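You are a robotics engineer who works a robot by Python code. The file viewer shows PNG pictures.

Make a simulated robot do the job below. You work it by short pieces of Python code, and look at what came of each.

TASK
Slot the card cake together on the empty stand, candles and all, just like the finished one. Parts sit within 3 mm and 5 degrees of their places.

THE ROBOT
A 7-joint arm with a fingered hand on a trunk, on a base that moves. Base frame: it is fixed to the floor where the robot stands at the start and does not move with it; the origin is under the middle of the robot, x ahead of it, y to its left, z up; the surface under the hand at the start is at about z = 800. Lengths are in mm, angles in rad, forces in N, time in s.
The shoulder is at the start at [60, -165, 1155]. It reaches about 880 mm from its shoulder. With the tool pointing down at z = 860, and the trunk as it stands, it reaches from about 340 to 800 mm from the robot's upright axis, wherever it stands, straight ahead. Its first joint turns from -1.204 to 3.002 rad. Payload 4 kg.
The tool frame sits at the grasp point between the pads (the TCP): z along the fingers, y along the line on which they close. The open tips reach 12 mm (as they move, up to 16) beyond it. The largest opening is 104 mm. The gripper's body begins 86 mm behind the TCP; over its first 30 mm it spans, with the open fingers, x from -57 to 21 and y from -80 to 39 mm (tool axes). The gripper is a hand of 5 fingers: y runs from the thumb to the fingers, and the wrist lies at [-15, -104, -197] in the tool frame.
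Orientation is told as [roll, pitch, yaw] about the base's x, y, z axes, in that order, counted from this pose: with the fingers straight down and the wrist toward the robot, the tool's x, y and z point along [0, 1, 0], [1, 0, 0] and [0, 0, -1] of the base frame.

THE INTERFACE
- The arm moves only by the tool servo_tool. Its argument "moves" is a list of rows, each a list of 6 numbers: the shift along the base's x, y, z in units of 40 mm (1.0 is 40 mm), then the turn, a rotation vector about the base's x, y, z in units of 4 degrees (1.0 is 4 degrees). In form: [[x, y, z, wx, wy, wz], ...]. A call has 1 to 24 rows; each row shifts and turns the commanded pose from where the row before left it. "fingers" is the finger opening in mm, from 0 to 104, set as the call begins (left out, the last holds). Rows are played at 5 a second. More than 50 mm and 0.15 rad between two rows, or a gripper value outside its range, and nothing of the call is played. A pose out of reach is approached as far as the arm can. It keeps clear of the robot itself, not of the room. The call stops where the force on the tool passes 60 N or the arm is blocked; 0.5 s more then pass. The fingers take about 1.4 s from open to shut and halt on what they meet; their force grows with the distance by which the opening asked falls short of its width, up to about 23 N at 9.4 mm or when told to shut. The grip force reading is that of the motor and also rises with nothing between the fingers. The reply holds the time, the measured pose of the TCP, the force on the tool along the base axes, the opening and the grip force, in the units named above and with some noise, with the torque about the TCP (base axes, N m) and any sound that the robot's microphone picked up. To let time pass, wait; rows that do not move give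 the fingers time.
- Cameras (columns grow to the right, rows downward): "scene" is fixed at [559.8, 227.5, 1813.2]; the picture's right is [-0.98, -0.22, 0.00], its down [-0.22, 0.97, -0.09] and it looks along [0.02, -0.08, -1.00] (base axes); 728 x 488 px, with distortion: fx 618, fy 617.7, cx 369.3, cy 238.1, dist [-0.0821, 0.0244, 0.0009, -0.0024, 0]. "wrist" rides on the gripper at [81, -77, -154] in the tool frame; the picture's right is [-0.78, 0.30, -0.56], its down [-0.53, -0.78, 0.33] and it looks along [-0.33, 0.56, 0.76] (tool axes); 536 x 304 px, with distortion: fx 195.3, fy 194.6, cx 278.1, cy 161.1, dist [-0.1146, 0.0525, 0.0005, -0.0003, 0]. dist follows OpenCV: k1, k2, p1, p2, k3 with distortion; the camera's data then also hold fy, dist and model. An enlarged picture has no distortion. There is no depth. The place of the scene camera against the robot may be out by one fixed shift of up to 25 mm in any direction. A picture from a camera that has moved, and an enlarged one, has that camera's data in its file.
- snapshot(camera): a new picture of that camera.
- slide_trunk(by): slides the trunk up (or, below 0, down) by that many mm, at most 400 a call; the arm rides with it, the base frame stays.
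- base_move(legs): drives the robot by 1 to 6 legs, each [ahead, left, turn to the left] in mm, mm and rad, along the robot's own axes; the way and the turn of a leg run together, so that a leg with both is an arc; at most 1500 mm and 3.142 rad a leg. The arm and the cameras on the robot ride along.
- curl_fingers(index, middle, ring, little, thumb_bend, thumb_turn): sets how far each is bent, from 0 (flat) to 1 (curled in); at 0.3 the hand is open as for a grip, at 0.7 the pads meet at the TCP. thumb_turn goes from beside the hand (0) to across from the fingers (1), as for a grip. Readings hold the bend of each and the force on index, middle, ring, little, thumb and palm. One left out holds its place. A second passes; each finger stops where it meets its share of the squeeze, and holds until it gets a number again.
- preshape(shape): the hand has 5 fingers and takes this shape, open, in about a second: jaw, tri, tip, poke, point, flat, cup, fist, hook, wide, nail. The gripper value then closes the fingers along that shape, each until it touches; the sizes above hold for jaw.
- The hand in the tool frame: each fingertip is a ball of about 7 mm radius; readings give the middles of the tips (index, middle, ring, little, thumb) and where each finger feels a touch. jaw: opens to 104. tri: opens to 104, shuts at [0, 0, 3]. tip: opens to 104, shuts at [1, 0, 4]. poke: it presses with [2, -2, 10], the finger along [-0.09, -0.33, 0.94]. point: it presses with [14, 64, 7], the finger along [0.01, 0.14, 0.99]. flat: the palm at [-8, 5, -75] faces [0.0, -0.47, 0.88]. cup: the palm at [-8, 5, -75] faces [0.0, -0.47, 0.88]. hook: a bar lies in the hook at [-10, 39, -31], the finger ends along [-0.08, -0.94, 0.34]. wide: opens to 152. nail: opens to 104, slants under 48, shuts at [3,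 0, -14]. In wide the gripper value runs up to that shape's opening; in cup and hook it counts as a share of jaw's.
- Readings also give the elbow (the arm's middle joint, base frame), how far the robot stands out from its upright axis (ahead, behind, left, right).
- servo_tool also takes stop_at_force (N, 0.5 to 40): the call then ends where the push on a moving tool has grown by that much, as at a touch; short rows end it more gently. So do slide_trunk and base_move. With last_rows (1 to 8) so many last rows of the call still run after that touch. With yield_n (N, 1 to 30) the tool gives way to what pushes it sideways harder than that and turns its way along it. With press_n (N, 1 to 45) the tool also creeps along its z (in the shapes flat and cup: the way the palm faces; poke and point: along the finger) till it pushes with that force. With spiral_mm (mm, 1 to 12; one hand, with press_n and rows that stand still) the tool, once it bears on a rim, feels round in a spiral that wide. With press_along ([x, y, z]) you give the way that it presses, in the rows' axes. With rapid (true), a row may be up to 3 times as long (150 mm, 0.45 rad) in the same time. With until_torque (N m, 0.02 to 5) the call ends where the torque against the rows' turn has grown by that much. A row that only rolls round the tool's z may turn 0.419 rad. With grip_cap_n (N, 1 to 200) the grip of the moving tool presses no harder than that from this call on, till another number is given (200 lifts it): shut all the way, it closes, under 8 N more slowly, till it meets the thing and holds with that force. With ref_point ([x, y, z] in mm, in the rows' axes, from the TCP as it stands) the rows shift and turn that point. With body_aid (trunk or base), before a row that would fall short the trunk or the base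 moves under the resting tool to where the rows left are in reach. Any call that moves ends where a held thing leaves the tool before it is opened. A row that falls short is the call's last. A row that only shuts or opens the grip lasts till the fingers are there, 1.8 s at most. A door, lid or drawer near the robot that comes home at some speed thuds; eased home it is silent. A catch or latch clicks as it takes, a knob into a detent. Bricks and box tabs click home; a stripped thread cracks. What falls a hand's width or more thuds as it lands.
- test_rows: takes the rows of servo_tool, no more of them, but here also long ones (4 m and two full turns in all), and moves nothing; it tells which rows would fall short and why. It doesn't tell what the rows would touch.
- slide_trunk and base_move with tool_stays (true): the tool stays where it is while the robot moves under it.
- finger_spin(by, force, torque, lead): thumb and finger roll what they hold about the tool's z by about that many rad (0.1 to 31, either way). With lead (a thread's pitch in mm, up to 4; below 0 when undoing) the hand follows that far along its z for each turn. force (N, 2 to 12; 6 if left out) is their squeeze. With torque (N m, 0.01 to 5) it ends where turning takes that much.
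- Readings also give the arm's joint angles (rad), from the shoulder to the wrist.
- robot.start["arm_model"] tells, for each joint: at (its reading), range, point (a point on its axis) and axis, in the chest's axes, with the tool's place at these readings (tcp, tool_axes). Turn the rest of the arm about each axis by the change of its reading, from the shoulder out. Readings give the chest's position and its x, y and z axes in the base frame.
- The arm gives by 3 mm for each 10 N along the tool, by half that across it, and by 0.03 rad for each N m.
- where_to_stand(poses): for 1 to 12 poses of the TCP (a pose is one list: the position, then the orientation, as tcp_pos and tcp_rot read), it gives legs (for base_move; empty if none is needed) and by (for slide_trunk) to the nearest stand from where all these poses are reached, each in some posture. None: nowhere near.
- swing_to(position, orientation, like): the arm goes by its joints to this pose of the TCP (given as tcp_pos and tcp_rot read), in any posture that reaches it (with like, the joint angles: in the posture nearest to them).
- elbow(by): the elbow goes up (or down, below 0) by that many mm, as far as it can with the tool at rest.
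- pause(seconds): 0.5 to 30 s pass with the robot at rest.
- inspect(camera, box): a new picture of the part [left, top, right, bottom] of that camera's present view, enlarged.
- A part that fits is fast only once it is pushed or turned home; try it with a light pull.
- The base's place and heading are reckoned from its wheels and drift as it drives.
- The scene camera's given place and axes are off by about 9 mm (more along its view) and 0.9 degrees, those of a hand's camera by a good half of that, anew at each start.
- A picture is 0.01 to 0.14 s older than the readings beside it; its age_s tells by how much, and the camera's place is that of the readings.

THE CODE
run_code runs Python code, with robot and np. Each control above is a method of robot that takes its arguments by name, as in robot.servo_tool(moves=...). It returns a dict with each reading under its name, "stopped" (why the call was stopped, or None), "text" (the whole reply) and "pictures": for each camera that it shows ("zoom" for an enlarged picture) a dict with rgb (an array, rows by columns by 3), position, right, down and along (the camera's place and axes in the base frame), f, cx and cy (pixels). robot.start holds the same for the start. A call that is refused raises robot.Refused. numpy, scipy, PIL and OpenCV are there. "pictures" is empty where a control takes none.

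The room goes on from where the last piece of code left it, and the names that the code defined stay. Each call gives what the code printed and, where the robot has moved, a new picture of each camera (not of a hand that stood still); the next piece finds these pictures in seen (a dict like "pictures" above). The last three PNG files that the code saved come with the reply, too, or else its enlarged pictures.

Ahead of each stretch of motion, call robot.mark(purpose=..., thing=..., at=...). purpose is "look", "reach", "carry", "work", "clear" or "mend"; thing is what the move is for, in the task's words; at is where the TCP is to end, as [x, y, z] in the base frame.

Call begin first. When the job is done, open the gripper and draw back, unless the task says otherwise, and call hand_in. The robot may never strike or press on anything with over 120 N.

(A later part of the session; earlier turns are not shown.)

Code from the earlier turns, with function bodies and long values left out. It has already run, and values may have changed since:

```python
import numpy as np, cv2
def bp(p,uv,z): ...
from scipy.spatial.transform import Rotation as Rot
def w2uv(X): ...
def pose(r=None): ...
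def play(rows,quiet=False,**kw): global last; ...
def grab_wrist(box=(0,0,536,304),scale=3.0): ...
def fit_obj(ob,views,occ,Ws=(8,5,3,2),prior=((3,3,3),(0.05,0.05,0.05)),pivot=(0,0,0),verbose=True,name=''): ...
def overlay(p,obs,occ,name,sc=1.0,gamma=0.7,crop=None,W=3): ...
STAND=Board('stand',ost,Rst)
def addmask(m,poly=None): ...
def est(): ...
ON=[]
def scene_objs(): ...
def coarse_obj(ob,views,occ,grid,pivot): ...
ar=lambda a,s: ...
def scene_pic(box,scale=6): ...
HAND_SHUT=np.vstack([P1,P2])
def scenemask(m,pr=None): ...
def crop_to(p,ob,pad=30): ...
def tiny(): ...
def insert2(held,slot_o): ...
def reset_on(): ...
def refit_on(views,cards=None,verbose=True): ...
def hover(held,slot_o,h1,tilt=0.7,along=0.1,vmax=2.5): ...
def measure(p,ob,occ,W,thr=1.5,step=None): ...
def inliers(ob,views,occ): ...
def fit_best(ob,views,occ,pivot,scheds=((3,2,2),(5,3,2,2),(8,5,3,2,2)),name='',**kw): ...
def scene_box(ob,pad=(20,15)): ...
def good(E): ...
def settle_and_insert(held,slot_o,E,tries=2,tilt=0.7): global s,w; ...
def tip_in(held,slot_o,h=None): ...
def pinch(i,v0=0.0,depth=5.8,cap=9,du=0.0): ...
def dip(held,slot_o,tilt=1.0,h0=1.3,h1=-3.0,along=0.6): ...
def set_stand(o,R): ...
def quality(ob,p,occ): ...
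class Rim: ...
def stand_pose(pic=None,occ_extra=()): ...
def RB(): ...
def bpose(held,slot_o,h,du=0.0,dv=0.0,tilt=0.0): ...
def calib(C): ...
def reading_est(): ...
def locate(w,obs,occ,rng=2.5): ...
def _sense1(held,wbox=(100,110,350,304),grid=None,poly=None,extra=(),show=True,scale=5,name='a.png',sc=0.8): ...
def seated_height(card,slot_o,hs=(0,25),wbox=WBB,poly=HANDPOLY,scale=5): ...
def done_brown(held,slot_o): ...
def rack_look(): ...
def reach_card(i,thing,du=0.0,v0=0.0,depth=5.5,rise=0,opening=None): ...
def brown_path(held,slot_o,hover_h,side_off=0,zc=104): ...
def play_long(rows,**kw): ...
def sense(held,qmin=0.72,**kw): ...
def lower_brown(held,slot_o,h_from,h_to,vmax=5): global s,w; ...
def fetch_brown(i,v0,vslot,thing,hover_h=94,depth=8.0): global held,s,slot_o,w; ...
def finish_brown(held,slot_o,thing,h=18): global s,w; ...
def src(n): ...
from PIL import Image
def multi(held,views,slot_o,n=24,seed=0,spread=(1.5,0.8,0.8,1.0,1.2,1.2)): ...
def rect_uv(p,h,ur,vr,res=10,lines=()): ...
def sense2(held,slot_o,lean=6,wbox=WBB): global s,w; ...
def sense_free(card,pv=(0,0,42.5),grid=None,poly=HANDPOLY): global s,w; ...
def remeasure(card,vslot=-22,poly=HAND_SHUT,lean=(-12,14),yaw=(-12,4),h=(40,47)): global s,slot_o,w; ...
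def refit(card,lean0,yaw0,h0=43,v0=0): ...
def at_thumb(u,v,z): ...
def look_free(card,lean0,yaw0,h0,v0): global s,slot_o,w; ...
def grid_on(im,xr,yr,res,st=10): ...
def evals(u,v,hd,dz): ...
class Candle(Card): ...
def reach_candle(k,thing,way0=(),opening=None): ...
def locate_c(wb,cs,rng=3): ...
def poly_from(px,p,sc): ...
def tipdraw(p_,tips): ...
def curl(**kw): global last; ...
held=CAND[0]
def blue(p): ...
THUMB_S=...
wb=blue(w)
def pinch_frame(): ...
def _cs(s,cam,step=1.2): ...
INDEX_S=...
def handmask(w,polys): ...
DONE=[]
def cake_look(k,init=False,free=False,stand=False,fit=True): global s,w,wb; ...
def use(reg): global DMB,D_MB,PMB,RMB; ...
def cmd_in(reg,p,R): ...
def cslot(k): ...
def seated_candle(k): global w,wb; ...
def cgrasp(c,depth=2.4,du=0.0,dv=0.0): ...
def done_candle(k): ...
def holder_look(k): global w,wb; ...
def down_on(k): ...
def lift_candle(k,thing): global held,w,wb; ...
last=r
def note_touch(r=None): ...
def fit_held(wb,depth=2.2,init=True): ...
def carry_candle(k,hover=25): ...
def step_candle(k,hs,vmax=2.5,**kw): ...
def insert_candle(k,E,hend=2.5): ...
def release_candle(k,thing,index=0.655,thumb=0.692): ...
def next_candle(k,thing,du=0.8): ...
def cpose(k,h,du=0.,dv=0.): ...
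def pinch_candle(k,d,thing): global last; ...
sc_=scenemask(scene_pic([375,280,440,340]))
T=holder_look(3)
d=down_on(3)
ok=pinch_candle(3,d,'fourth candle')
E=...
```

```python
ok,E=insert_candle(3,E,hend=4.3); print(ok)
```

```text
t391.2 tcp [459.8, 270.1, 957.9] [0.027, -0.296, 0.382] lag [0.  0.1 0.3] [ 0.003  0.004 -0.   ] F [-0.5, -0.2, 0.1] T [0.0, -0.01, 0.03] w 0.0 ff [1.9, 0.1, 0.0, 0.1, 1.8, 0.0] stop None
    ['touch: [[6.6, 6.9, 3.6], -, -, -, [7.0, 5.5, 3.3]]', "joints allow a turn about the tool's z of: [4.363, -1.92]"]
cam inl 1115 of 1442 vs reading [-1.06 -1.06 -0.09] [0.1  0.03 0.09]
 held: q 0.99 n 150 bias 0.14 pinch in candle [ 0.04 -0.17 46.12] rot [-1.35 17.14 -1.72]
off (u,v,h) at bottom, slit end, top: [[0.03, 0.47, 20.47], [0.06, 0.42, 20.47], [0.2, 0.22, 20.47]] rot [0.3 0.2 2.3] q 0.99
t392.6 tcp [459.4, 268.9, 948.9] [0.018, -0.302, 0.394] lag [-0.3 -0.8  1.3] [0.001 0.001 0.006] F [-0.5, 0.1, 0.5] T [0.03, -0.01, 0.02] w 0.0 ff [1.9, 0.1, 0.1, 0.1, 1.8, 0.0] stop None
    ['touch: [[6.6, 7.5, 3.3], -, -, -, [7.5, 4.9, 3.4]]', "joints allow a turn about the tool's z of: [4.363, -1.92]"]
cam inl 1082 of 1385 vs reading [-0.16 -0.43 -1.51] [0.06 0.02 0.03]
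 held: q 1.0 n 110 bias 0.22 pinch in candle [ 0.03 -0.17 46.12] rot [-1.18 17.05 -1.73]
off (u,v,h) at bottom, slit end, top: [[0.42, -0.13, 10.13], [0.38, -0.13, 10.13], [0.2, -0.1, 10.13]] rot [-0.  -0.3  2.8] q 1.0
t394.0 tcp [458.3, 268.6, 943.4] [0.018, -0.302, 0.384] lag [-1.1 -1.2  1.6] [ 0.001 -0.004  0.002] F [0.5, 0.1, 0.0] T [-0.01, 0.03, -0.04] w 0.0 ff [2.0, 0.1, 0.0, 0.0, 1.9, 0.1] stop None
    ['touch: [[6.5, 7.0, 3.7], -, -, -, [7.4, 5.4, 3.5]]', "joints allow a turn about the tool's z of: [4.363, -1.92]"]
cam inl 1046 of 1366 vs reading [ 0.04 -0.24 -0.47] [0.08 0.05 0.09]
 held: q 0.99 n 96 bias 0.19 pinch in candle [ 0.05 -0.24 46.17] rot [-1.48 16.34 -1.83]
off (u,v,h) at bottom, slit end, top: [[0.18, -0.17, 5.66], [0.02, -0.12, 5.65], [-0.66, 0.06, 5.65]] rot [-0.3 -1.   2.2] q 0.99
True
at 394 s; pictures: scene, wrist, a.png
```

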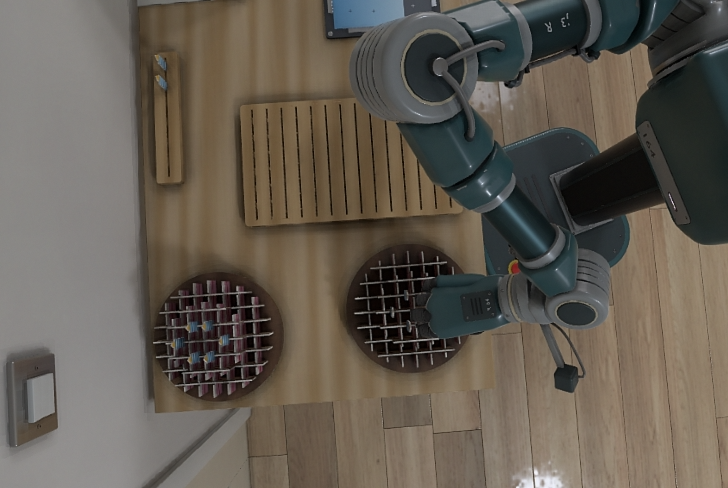

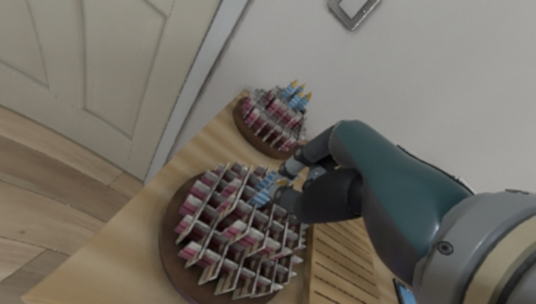

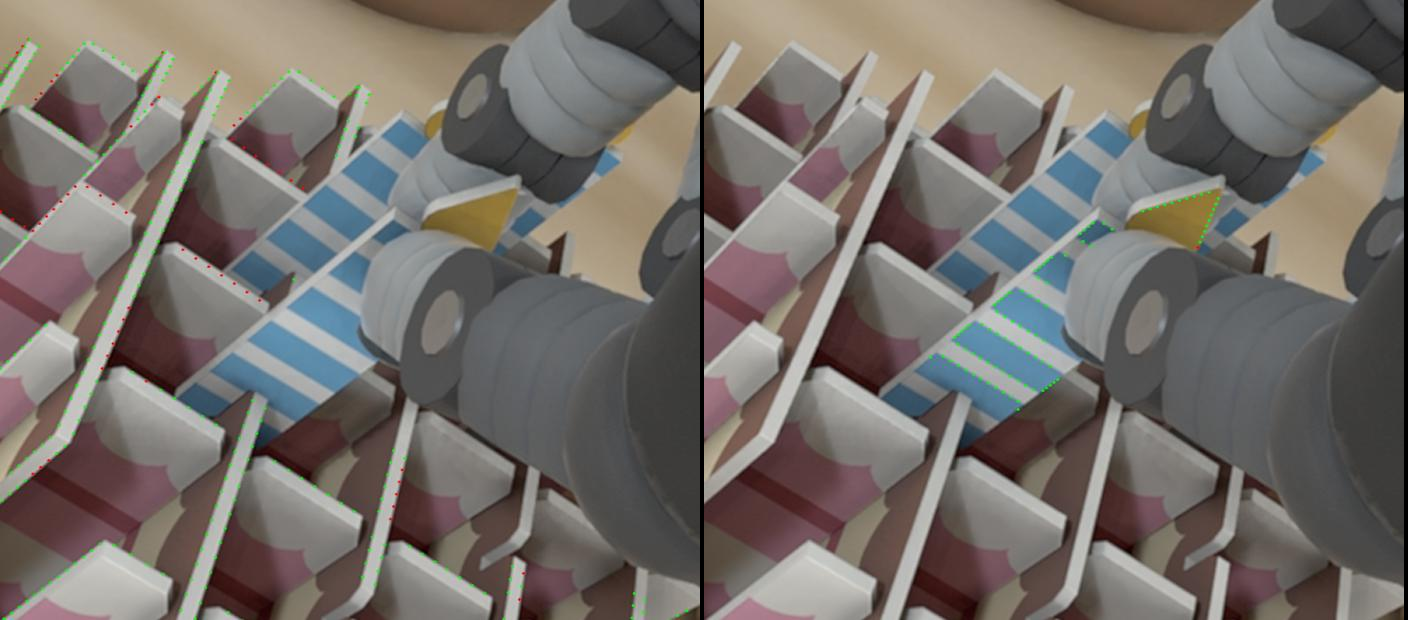

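```python
r=play([[0,0,-1.8/40,0,0,0]])
ok,T=release_candle(3,'fourth candle',index=0.660,thumb=0.695); print(ok)
```

```text
t394.4 tcp [459.0, 269.7, 941.7] [0.018, -0.302, 0.384] lag [-0.4 -0.1  1.7] [ 0.001 -0.004  0.002] F [0.7, 0.9, 0.4] T [0.02, -0.04, -0.03] w 0.0 ff [1.9, 0.1, 0.0, 0.1, 1.9, 0.0] stop None
    ['touch: [[6.7, 6.7, 4.3], -, -, -, [7.1, 4.9, 3.1]]', "joints allow a turn about the tool's z of: [4.363, -1.92]"]
395.7 tips [5.6, 12.3, 4.2] [6.3, -11.2, 4.2] bend [0.66, 0.93, 0.95, 0.96, 0.69, 0.99] ff [0.1, 0.0, 0.0, 0.0, 0.1, 0.0] w 8.0 None [-0.11, 0.01, 0.02]
cam inl 1017 of 1334 vs reading [-0.77 -1.33 -1.15] [0.07 0.06 0.09]
[ 0.   0.   0.5 -1.  -4.   0. ] seat inl ['82/82'] d [ 0.   -0.1  -0.92] [ 0.78  0.69 -0.62]
seat off [ 0.07 -0.12 -0.42] rot [-0.2 -3.3 -0.6] q 1.0
tips [[5.8, -1.3, 50.5], [-16.6, -2.1, 43.5]]
True
at 396 s; pictures: scene, wrist, a.png
```

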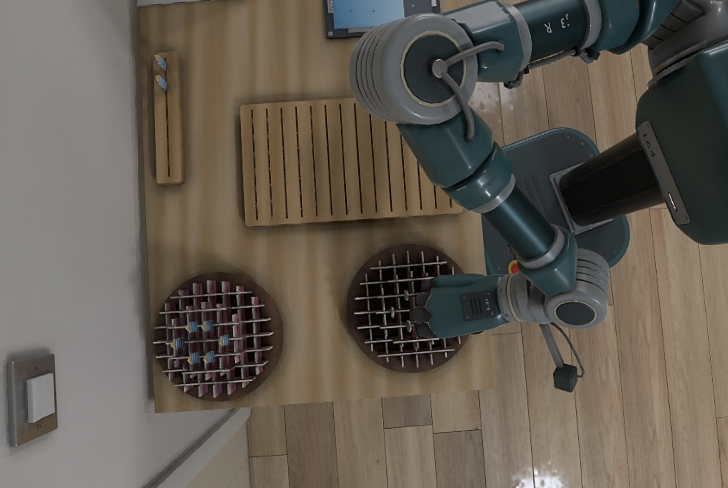

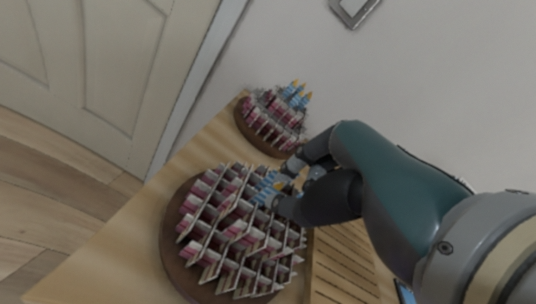

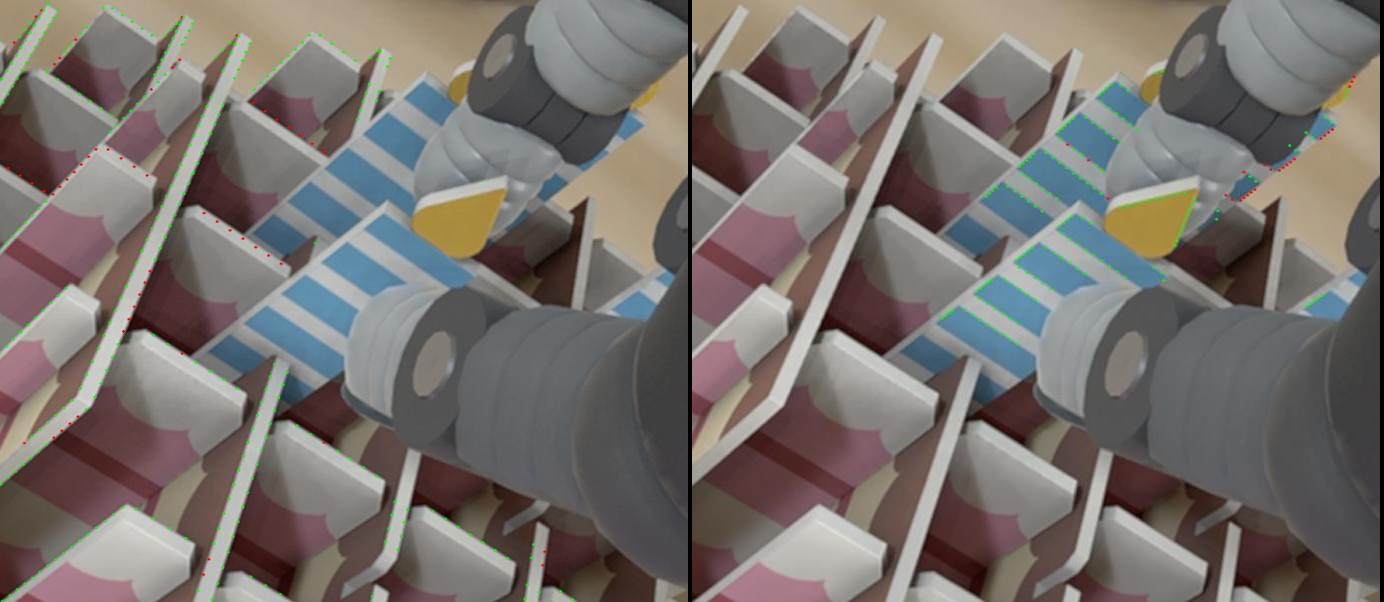

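```python
r=play([np.r_[STAND.R[:,0]*a/40,0,0,0].tolist() for a in (1.4,1.4)])
ok=seated_candle(3); T=np.array([(est()[0]+est()[1]@np.array(last['fingertips'][i])-cslot(3))@STAND.R for i in (0,4)]); print(T.round(1).tolist())
```

```text
t396.4 tcp [462.2, 269.8, 941.2] [0.019, -0.302, 0.384] lag [ 0.1 -0.8  1.2] [ 0.002 -0.004  0.002] F [0.0, -0.1, -0.2] T [0.01, 0.03, -0.01] w 7.7 ff [0.0, 0.0, 0.0, 0.0, 0.0, 0.0] stop None
    ["joints allow a turn about the tool's z of: [4.363, -1.92]"]
cam inl 1025 of 1345 vs reading [-1.23 -0.47 -0.99] [0.01 0.08 0.06]
[ 0.   0.  -0.5  0.  -3.   0. ] seat inl ['70/71'] d [ 0.   -0.07  0.19] [-0.18 -0.7  -0.27]
seat off [-0.01 -0.07 -0.31] rot [-0.2 -3.7 -0.3] q 0.99
[[8.5, -1.4, 50.0], [-13.9, -2.2, 43.0]]
at 396 s; pictures: scene, wrist, a.png
```

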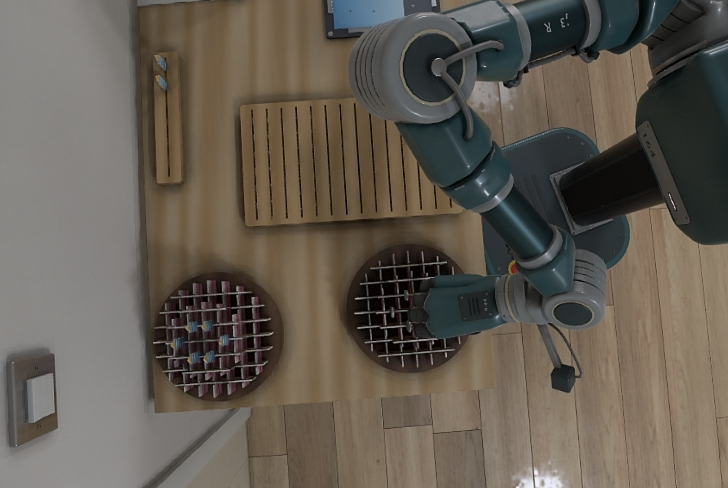

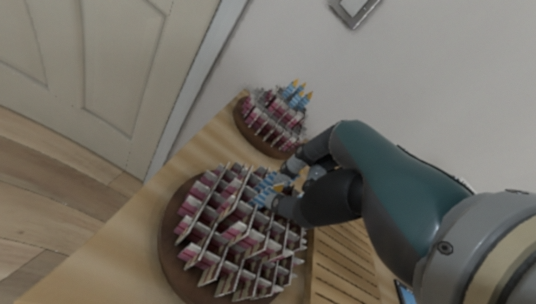

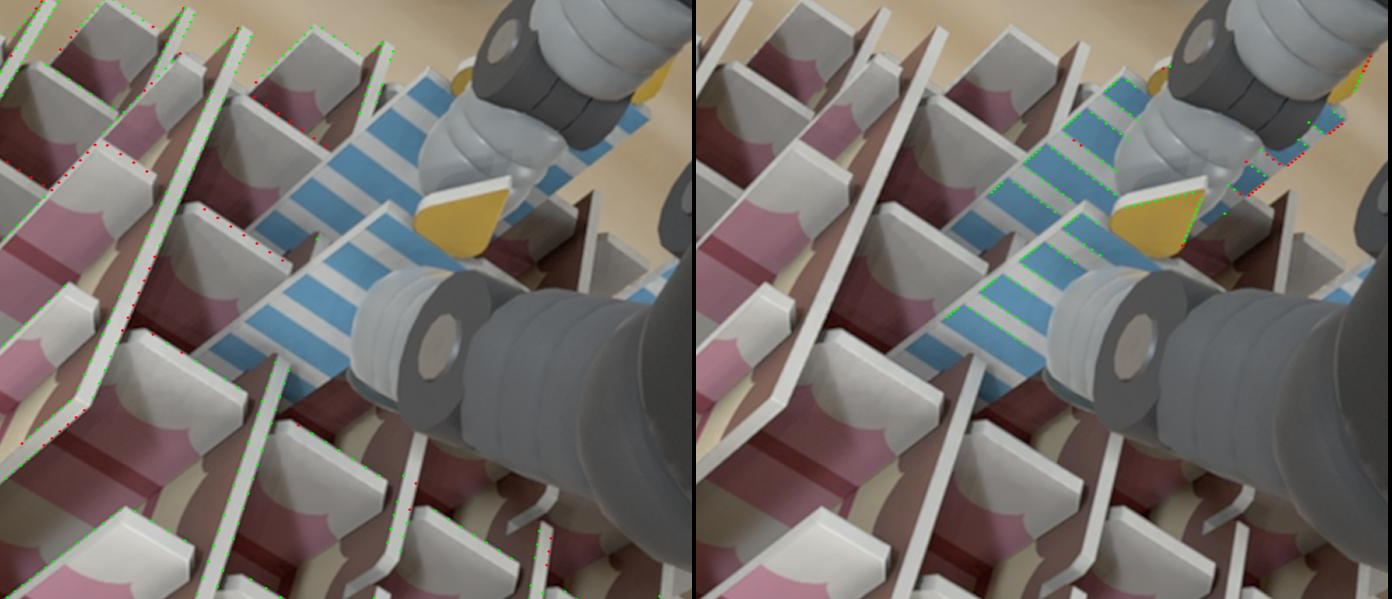

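```python
robot.mark(purpose='mend',thing='fourth candle',at=pose()[0].tolist())
r=curl(thumb_bend=0.727)
w=handmask(grab_wrist((150,110,340,304),6),[THUMB_S,INDEX_S,HAND_SHUT]); locate(w,[STAND]+ON,scene_objs()+DONE+[held]); wb=blue(addmask(dict(w),THUMB_S))
held.o,held.R=cslot(3),STAND.R.copy(); d_=coarse_obj(held,[wb],[],[[0],[0],[-0.3,0],ar(2,1),ar(5,0.5),[0]],(0,0,12)); fit_obj(held,[wb],[],Ws=(3,2,2),pivot=(0,0,12),prior=((0.15,0.15,2),(0.05,0.05,0.1)),name='pushed')
a=np.degrees(Rot.from_matrix(STAND.R.T@held.R).as_rotvec()); print(a.round(1))
overlay(wb,[held],[],'b.png',1.3,crop=(crop_to(w,held,130)*1.3).astype(int))
if abs(a[1])<2.0:
    r=curl(thumb_bend=0.692); ok=seated_candle(3)
```

```text
397.3 tips [5.6, 12.3, 4.2] [6.2, -4.7, 1.6] bend [0.66, 0.93, 0.95, 0.96, 0.73, 0.99] ff [0.0, 0.0, 0.1, 0.0, 0.0, 0.0] w 2.3 None [-0.06, -0.01, 0.2]
cam inl 1037 of 1368 vs reading [-1.23 -0.54 -0.96] [0.03 0.1  0.12]
pushed inl ['78/78'] d [0.02 0.   0.2 ] [-0.32 -0.83  0.5 ]
[-0.3 -0.3  0.5]
398.2 tips [5.6, 12.3, 4.2] [4.3, -9.7, 3.5] bend [0.66, 0.93, 0.95, 0.96, 0.69, 0.99] ff [0.1, 0.1, 0.1, 0.0, 0.1, 0.1] w 7.2 None [0.14, 0.03, 0.11]
cam inl 1019 of 1344 vs reading [-1.31 -0.5  -0.99] [0.02 0.1  0.13]
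[ 0.   0.   0.5 -1.  -1.   0. ] seat inl ['81/81'] d [ 0.02 -0.01 -0.62] [0.73 0.55 0.51]
seat off [ 0.03 -0.02 -0.12] rot [-0.3 -0.4  0.5] q 1.0
at 398 s; pictures: scene, wrist, b.png, a.png
```

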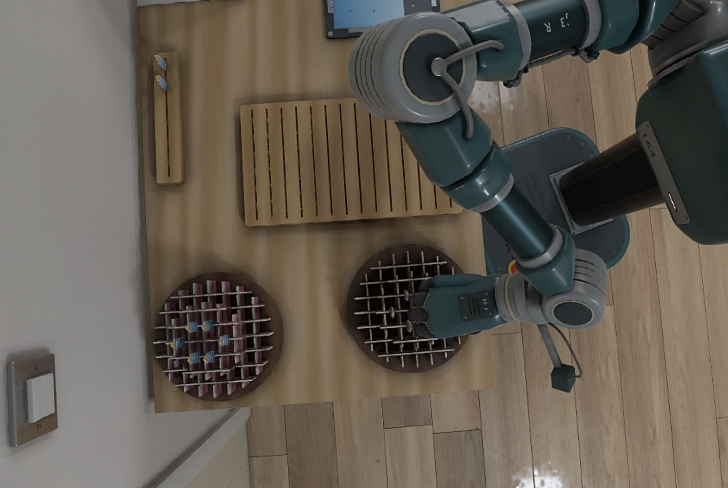

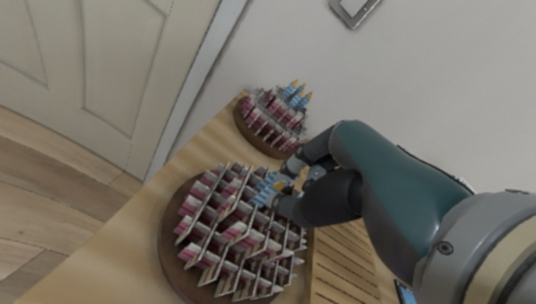

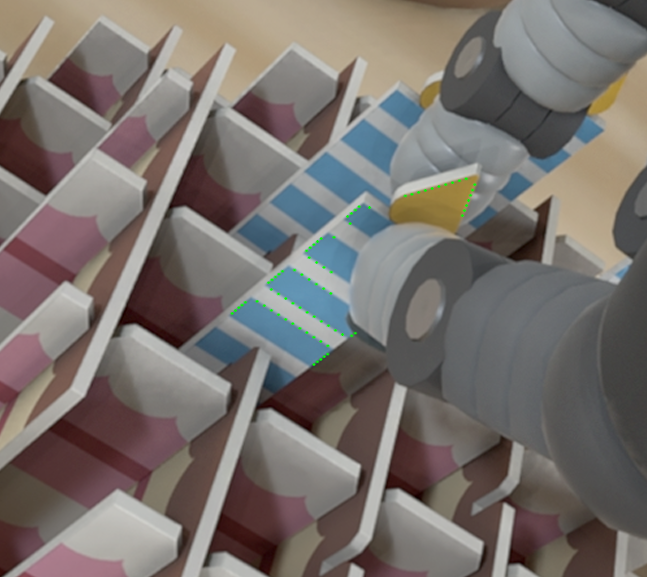

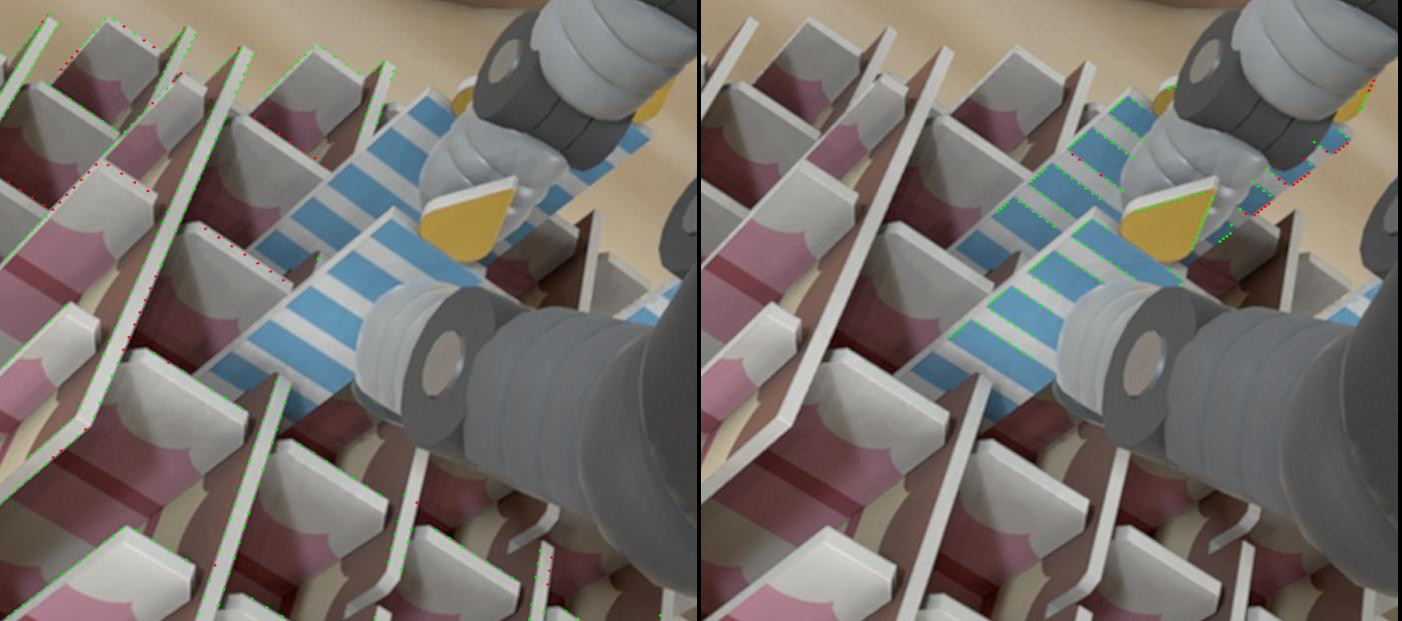

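```python
done_candle(3); PC=np.array([6.2,1.9,3.5]); next_candle(4,'fifth candle',du=1.6)
sc_=scenemask(scene_pic([375,280,440,340])); Image.fromarray(rect_uv(sc_,117,(-50,50),(-40,40),10,(0,22,-22))).save('b.png')
T=holder_look(4)
assert T[0,0]>8.0 and T[1,0]<-8.0
d=down_on(4)
```

```text
t402.8 tcp [950.4, -4.3, 882.6] [0.0, -0.251, 0.353] lag [-0.2 -0.9 -0.3] [0.001 0.001 0.003] F [0.1, 0.4, 0.7] T [0.02, -0.01, 0.0] w 7.2 ff [0.1, 0.0, 0.0, 0.0, 0.0, 0.1] stop None
    ["joints allow a turn about the tool's z of: [2.094, -0.175]"]
21 [1.691, 1.044, -2.094, 1.381, -2.334, 0.532, -1.953]
cam inl 193 of 197 vs reading [-0.1  -0.16 -0.06] [-0.02 -0.    0.02]
tips in candle [[8.7, 0.5, 73.1], [-12.7, -1.8, 68.3]] q 0.97
t404.6 tcp [951.2, -3.0, 857.2] [0.0, -0.251, 0.353] lag [-1.1  0.5 -0.1] [0.002 0.003 0.007] F [-0.1, -0.1, 0.6] T [-0.02, -0.02, 0.01] w 7.2 ff [0.0, 0.1, 0.1, 0.1, 0.0, 0.0] stop None
    ["joints allow a turn about the tool's z of: [1.92, -0.175]"]
cam inl 81 of 82 vs reading [ 0.34 -0.64  0.24] [-0.  0.  0.]
tips in candle [[10.3, 1.0, 48.0], [-11.1, -1.3, 43.2]] q 0.99
to go [-0.07 -1.13 -0.53]
at 405 s; pictures: scene, wrist, b.png, a.png
```

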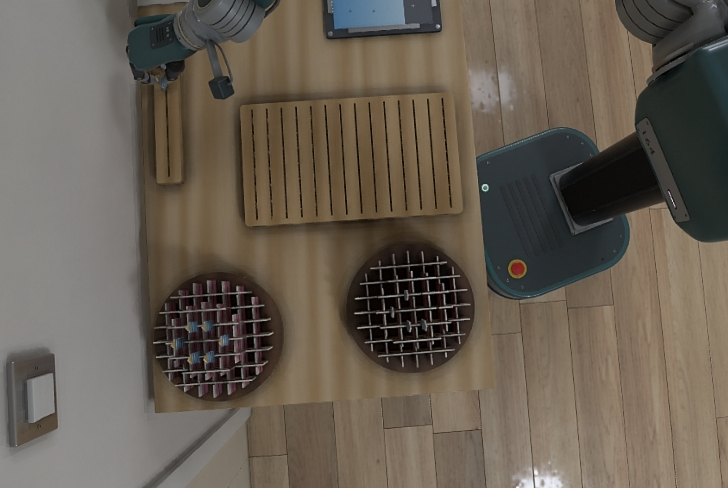

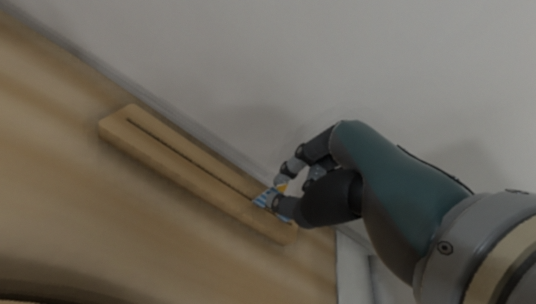

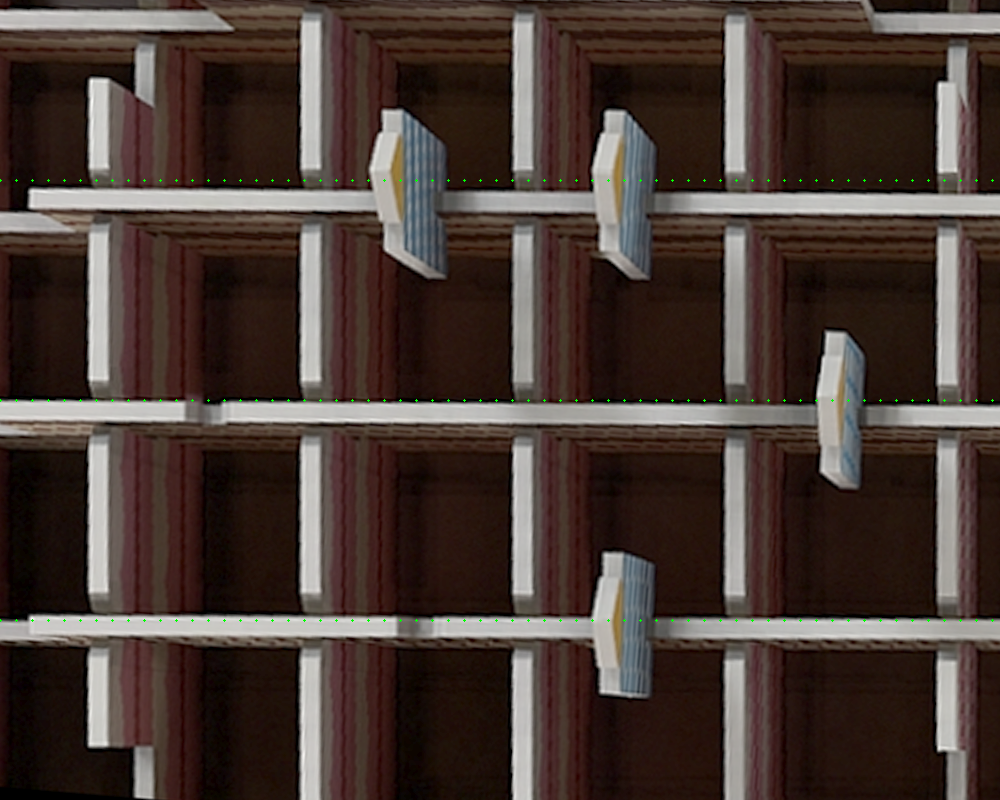

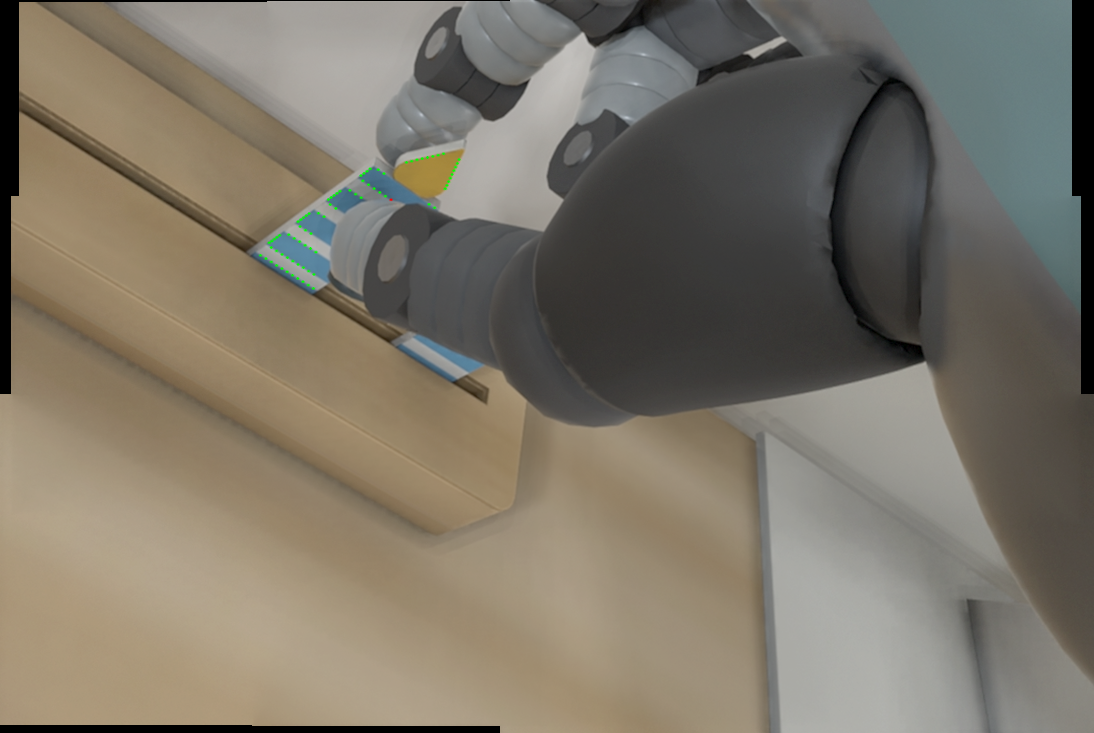

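```python
ok=pinch_candle(4,d+[-2.4,0,0],'fifth candle'); print(ok)
if ok:
    lift_candle(4,'fifth candle')
    if held.q>0.8 and last['finger forces'][0]>0.6: carry_candle(4); E=cake_look(4,stand=True)
```

```text
406.3 tips [6.0, 10.0, 5.7] [6.6, -2.2, 1.6] bend [0.65, 0.93, 0.95, 0.96, 0.74, 0.99] ff [1.8, 0.0, 0.0, 0.0, 1.9, 0.0] w 0.1 [[5.2, 5.5, 4.6], None, None, None, [6.8, 4.4, 3.0]] [0.05, 0.13, -0.13]
True
t407.6 tcp [950.9, -4.6, 876.1] [0.0, -0.253, 0.353] lag [0.3 0.3 0.2] [0.003 0.001 0.007] F [-0.1, -0.5, -0.3] T [0.02, 0.0, -0.03] w 0.1 ff [1.8, 0.0, 0.0, 0.0, 1.8, 0.0] stop None
    ['touch: [[5.4, 5.1, 4.0], -, -, -, [7.1, 2.9, 2.8]]', "joints allow a turn about the tool's z of: [2.094, -0.175]"]
[6.1, 10.1, 5.6] [6.6, -2.2, 1.6]
cam inl 117 of 117 vs reading [-0.03 -0.44  0.18] [-0.  0. -0.]
 held: q 0.99 n 152 bias 0.33 pinch in candle [-0.04 -1.2  45.41] rot [ 0.7  14.58 -3.41]
q 0.993421052631579
t411.8 tcp [474.6, 225.6, 961.2] [-0.022, -0.253, 0.423] lag [ 0.  -1.3 -1.5] [-0.005 -0.002 -0.001] F [0.5, 0.5, 0.0] T [-0.01, -0.02, -0.03] w 0.1 ff [1.9, 0.1, 0.0, 0.0, 1.9, 0.0] stop None
    ['touch: [[6.0, 5.7, 4.6], -, -, -, [7.1, 3.4, 3.1]]', "joints allow a turn about the tool's z of: [4.363, -1.571]"]
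19 [1.918, 0.168, -1.941, 2.281, -2.176, 1.731, -0.833]
stand moved since start [2.63 0.08 0.  ] [ 0.    0.   -0.88] rim n 134
cam inl 1003 of 1378 vs reading [-1.19 -1.21 -0.05] [0.14 0.04 0.17]
 held: q 0.99 n 153 bias 0.17 pinch in candle [-0.07 -1.51 45.31] rot [ 0.5  14.48 -3.59]
off (u,v,h) at bottom, slit end, top: [[-1.44, -2.35, 23.48], [-1.45, -2.29, 23.48], [-1.51, -2.06, 23.48]] rot [-0.3 -0.1  2.4] q 0.99
at 412 s; pictures: scene, wrist, a.png
```

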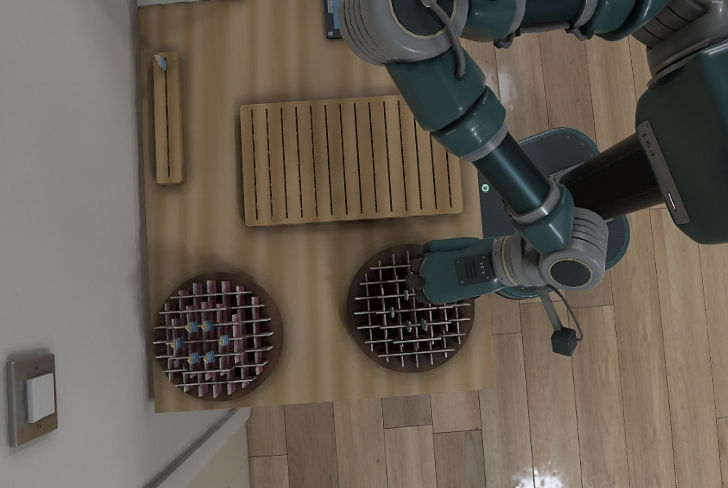

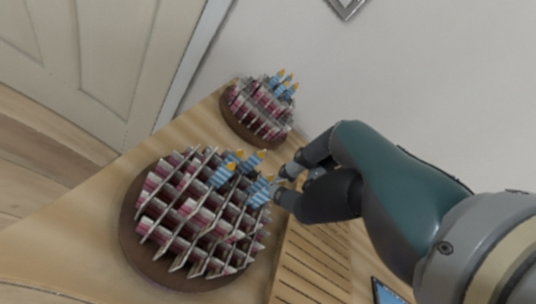

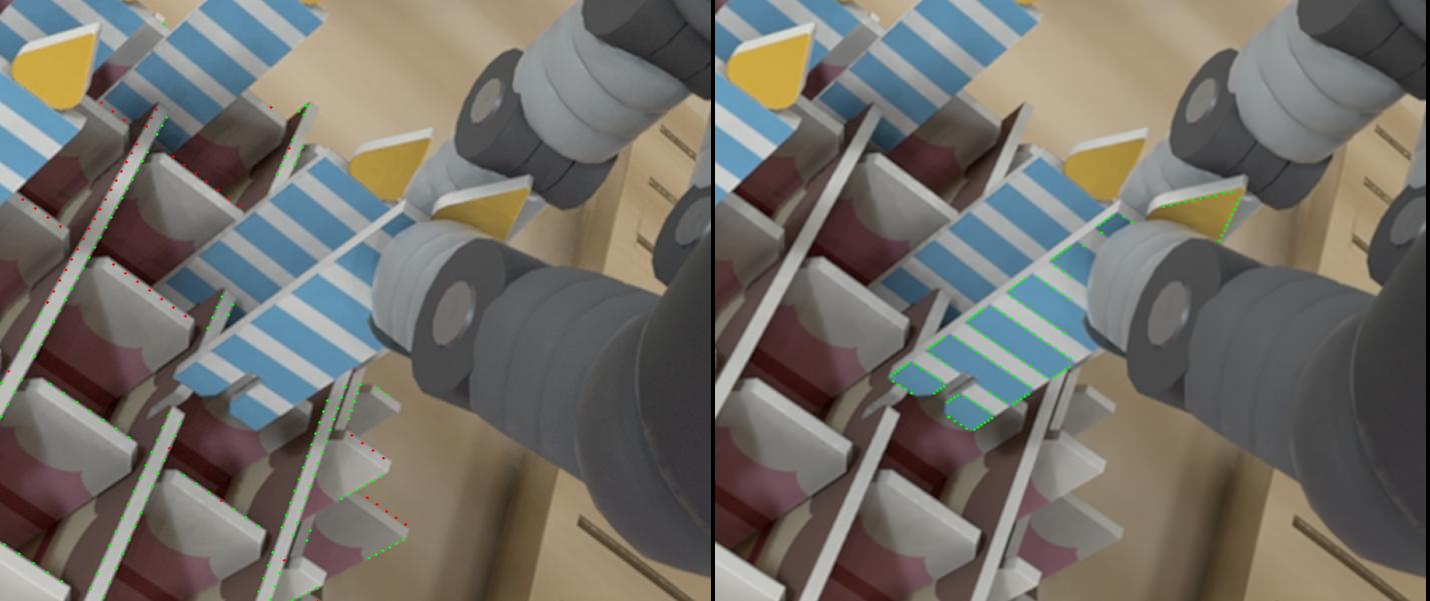

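```python
ok,E=insert_candle(4,E,hend=3.8); print(ok)
if ok and E[1,2]<5.3: ok,T=release_candle(4,'fifth candle',index=0.656,thumb=0.695); print(ok)
```

```text
t412.5 tcp [474.4, 227.6, 960.4] [-0.01, -0.253, 0.423] lag [-1.  -1.7  0.4] [ 0.001 -0.     0.001] F [1.1, 0.2, 0.0] T [-0.02, -0.01, -0.02] w 0.1 ff [1.8, 0.0, 0.0, 0.0, 1.8, 0.0] stop None
    ['touch: [[6.2, 4.8, 3.8], -, -, -, [7.1, 4.0, 3.2]]', "joints allow a turn about the tool's z of: [4.538, -1.571]"]
cam inl 1051 of 1394 vs reading [-0.05 -0.91 -0.81] [0.06 0.03 0.05]
 held: q 0.99 n 153 bias 0.16 pinch in candle [-0.09 -1.43 45.2 ] rot [ 0.47 14.45 -3.58]
off (u,v,h) at bottom, slit end, top: [[-0.03, 0.45, 22.12], [-0.04, 0.41, 22.12], [-0.08, 0.26, 22.12]] rot [ 0.2 -0.1  2.5] q 0.99
t413.9 tcp [476.0, 229.3, 950.8] [-0.012, -0.253, 0.421] lag [0.4 0.2 2.4] [ 0.003 -0.001 -0.002] F [-0.6, -0.1, 0.8] T [0.03, 0.02, -0.01] w 0.1 ff [1.7, 0.0, 0.0, 0.0, 1.8, 0.0] stop None
    ['touch: [[5.9, 4.7, 4.3], -, -, -, [6.7, 4.0, 3.3]]', "joints allow a turn about the tool's z of: [4.538, -1.571]"]
cam inl 937 of 1371 vs reading [-1.45 -1.39 -1.24] [0.14 0.02 0.13]
 held: q 1.0 n 113 bias 0.21 pinch in candle [-0.07 -1.34 45.25] rot [ 0.49 15.21 -3.55]
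off (u,v,h) at bottom, slit end, top: [[0.12, 0.93, 11.98], [0.23, 0.9, 11.98], [0.71, 0.79, 11.97]] rot [0.2 0.7 2.5] q 1.0
CHECK B
False
at 414 s; pictures: scene, wrist, a.png
```

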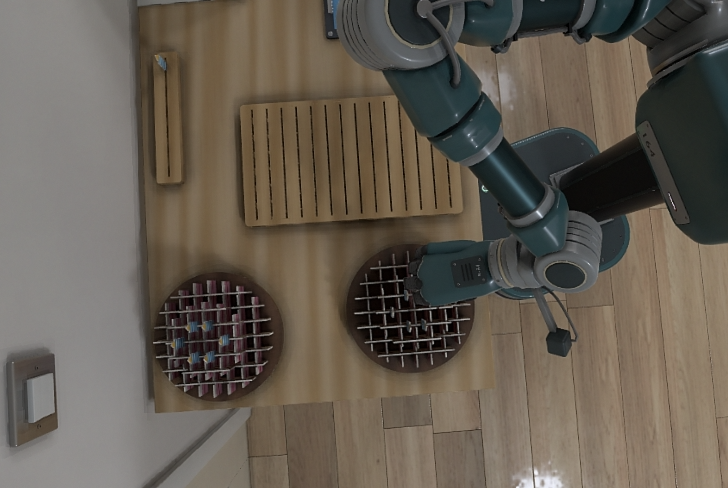

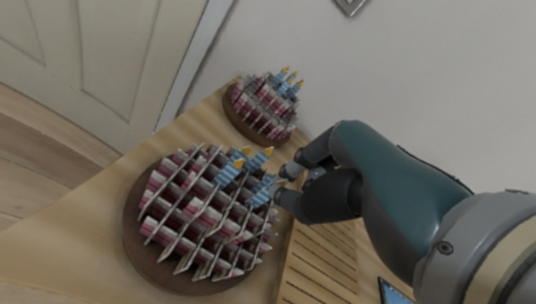

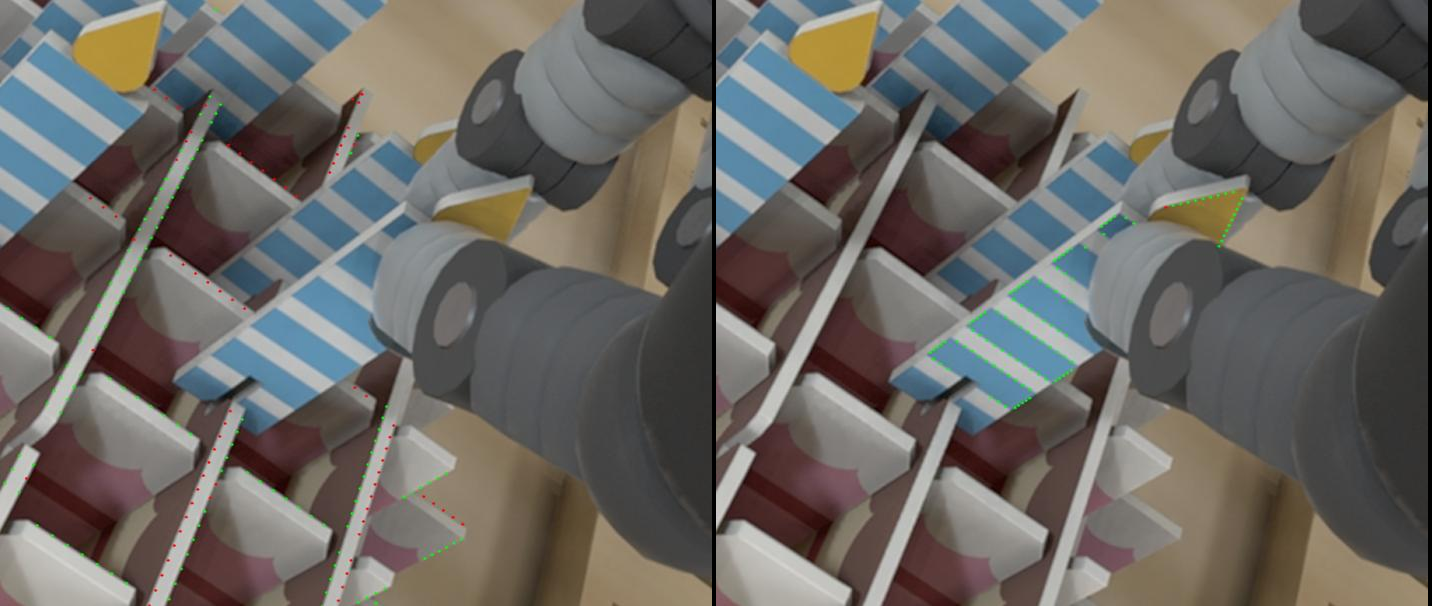

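```python
ok,E=step_candle(4,[11.3,3.4],2.0); print(ok)
a=np.degrees(Rot.from_matrix(STAND.R.T@held.R).as_rotvec())
if ok and E[1,2]<5.3 and np.abs(E[1,:2]).max()<0.9 and np.abs(a[:2]).max()<2.5: ok,T=release_candle(4,'fifth candle',index=0.656,thumb=0.695); print(ok)
```

```text
t415.5 tcp [474.0, 226.2, 940.8] [-0.019, -0.261, 0.426] lag [-1.1 -1.9  1. ] [-0.001  0.001  0.   ] F [-0.2, 0.5, 0.3] T [-0.02, 0.0, 0.01] w 0.1 ff [1.8, 0.0, 0.0, 0.0, 1.8, 0.1] stop None
    ['touch: [[5.8, 4.8, 3.7], -, -, -, [6.9, 4.2, 3.1]]', "joints allow a turn about the tool's z of: [4.538, -1.571]"]
cam inl 885 of 1335 vs reading [-0.24 -0.47 -1.1 ] [ 0.21 -0.02  0.18]
 held: q 0.99 n 86 bias 0.17 pinch in candle [-0.06 -1.45 45.29] rot [ 0.57 14.32 -4.04]
off (u,v,h) at bottom, slit end, top: [[-0.41, -0.49, 2.18], [-0.54, -0.51, 2.18], [-1.06, -0.58, 2.18]] rot [ 0.1 -0.7  2.2] q 0.99
True
416.6 tips [6.6, 16.0, 5.5] [6.1, -11.3, 4.0] bend [0.62, 0.93, 0.95, 0.96, 0.69, 0.99] ff [0.0, 0.1, 0.0, 0.1, 0.1, 0.0] w 11.5 None [0.03, -0.15, -0.17]
cam inl 920 of 1315 vs reading [-0.25 -0.48 -1.02] [0.14 0.02 0.16]
[ 0.   0.  -0.5  0.   0.   0. ] seat inl ['93/93'] d [ 0.   -0.33 -0.22] [0.06 0.19 0.61]
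seat off [ 0.   -0.33 -0.72] rot [0.1 0.2 0.6] q 1.0
tips [[10.7, -0.6, 48.9], [-15.8, -4.0, 43.3]]
True
at 417 s; pictures: scene, wrist, a.png
```

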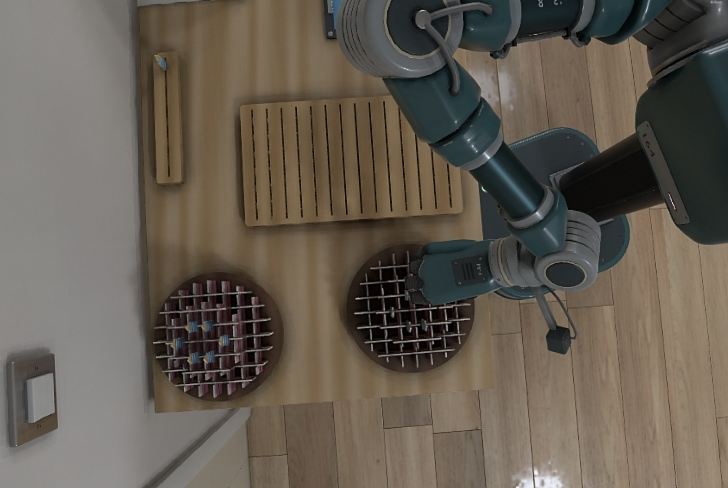

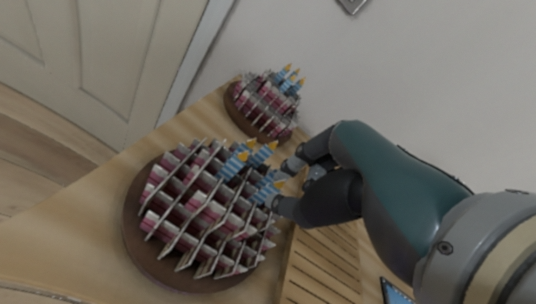

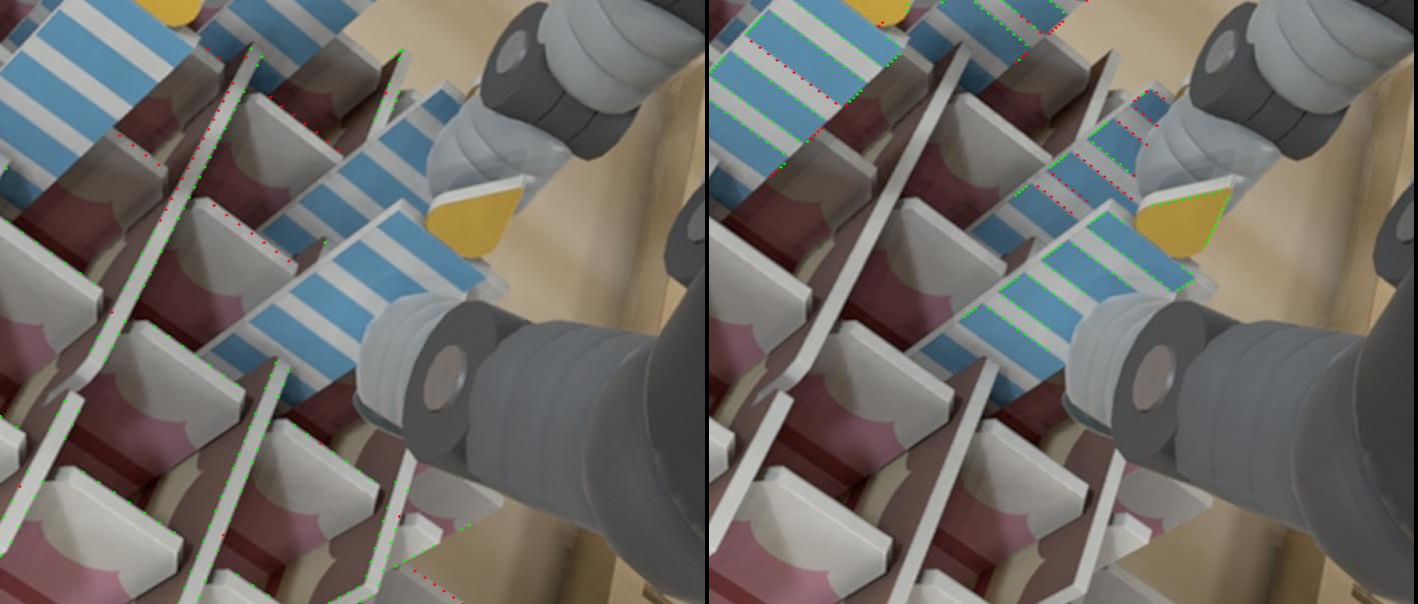

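```python
done_candle(4); PC=np.array([6.2,3.8,3.5]); next_candle(5,'last candle',du=0.0)
sc_=scenemask(scene_pic([375,280,440,340])); Image.fromarray(rect_uv(sc_,117,(-50,50),(-40,40),10,(0,22,-22))).save('b.png')
T=holder_look(5)
assert T[0,0]>8.0 and T[1,0]<-8.0
d=down_on(5)
```

```text
t421.2 tcp [958.2, -36.2, 884.1] [-0.002, -0.253, 0.356] lag [-0.9  0.3  1.6] [ 0.    -0.001  0.006] F [0.4, 0.4, 0.3] T [-0.01, -0.01, 0.04] w 8.8 ff [0.1, 0.0, 0.0, 0.0, 0.1, 0.0] stop None
    ["joints allow a turn about the tool's z of: [2.094, -0.175]"]
21 [1.709, 1.098, -2.11, 1.363, -2.271, 0.483, -2.053]
cam inl 117 of 118 vs reading [ 0.41 -0.16  0.1 ] [-0.01 -0.   -0.  ]
tips in candle [[7.7, 2.2, 75.2], [-15.5, 0.7, 68.9]] q 0.99
Traceback (most recent call last):
  File "code189", line 4, in <module>
    assert T[0,0]>8.0 and T[1,0]<-8.0
           ^^^^^^^^^^^^^^^^^^^^^^^^^^
AssertionError
at 421 s; pictures: scene, wrist, b.png, a.png
```

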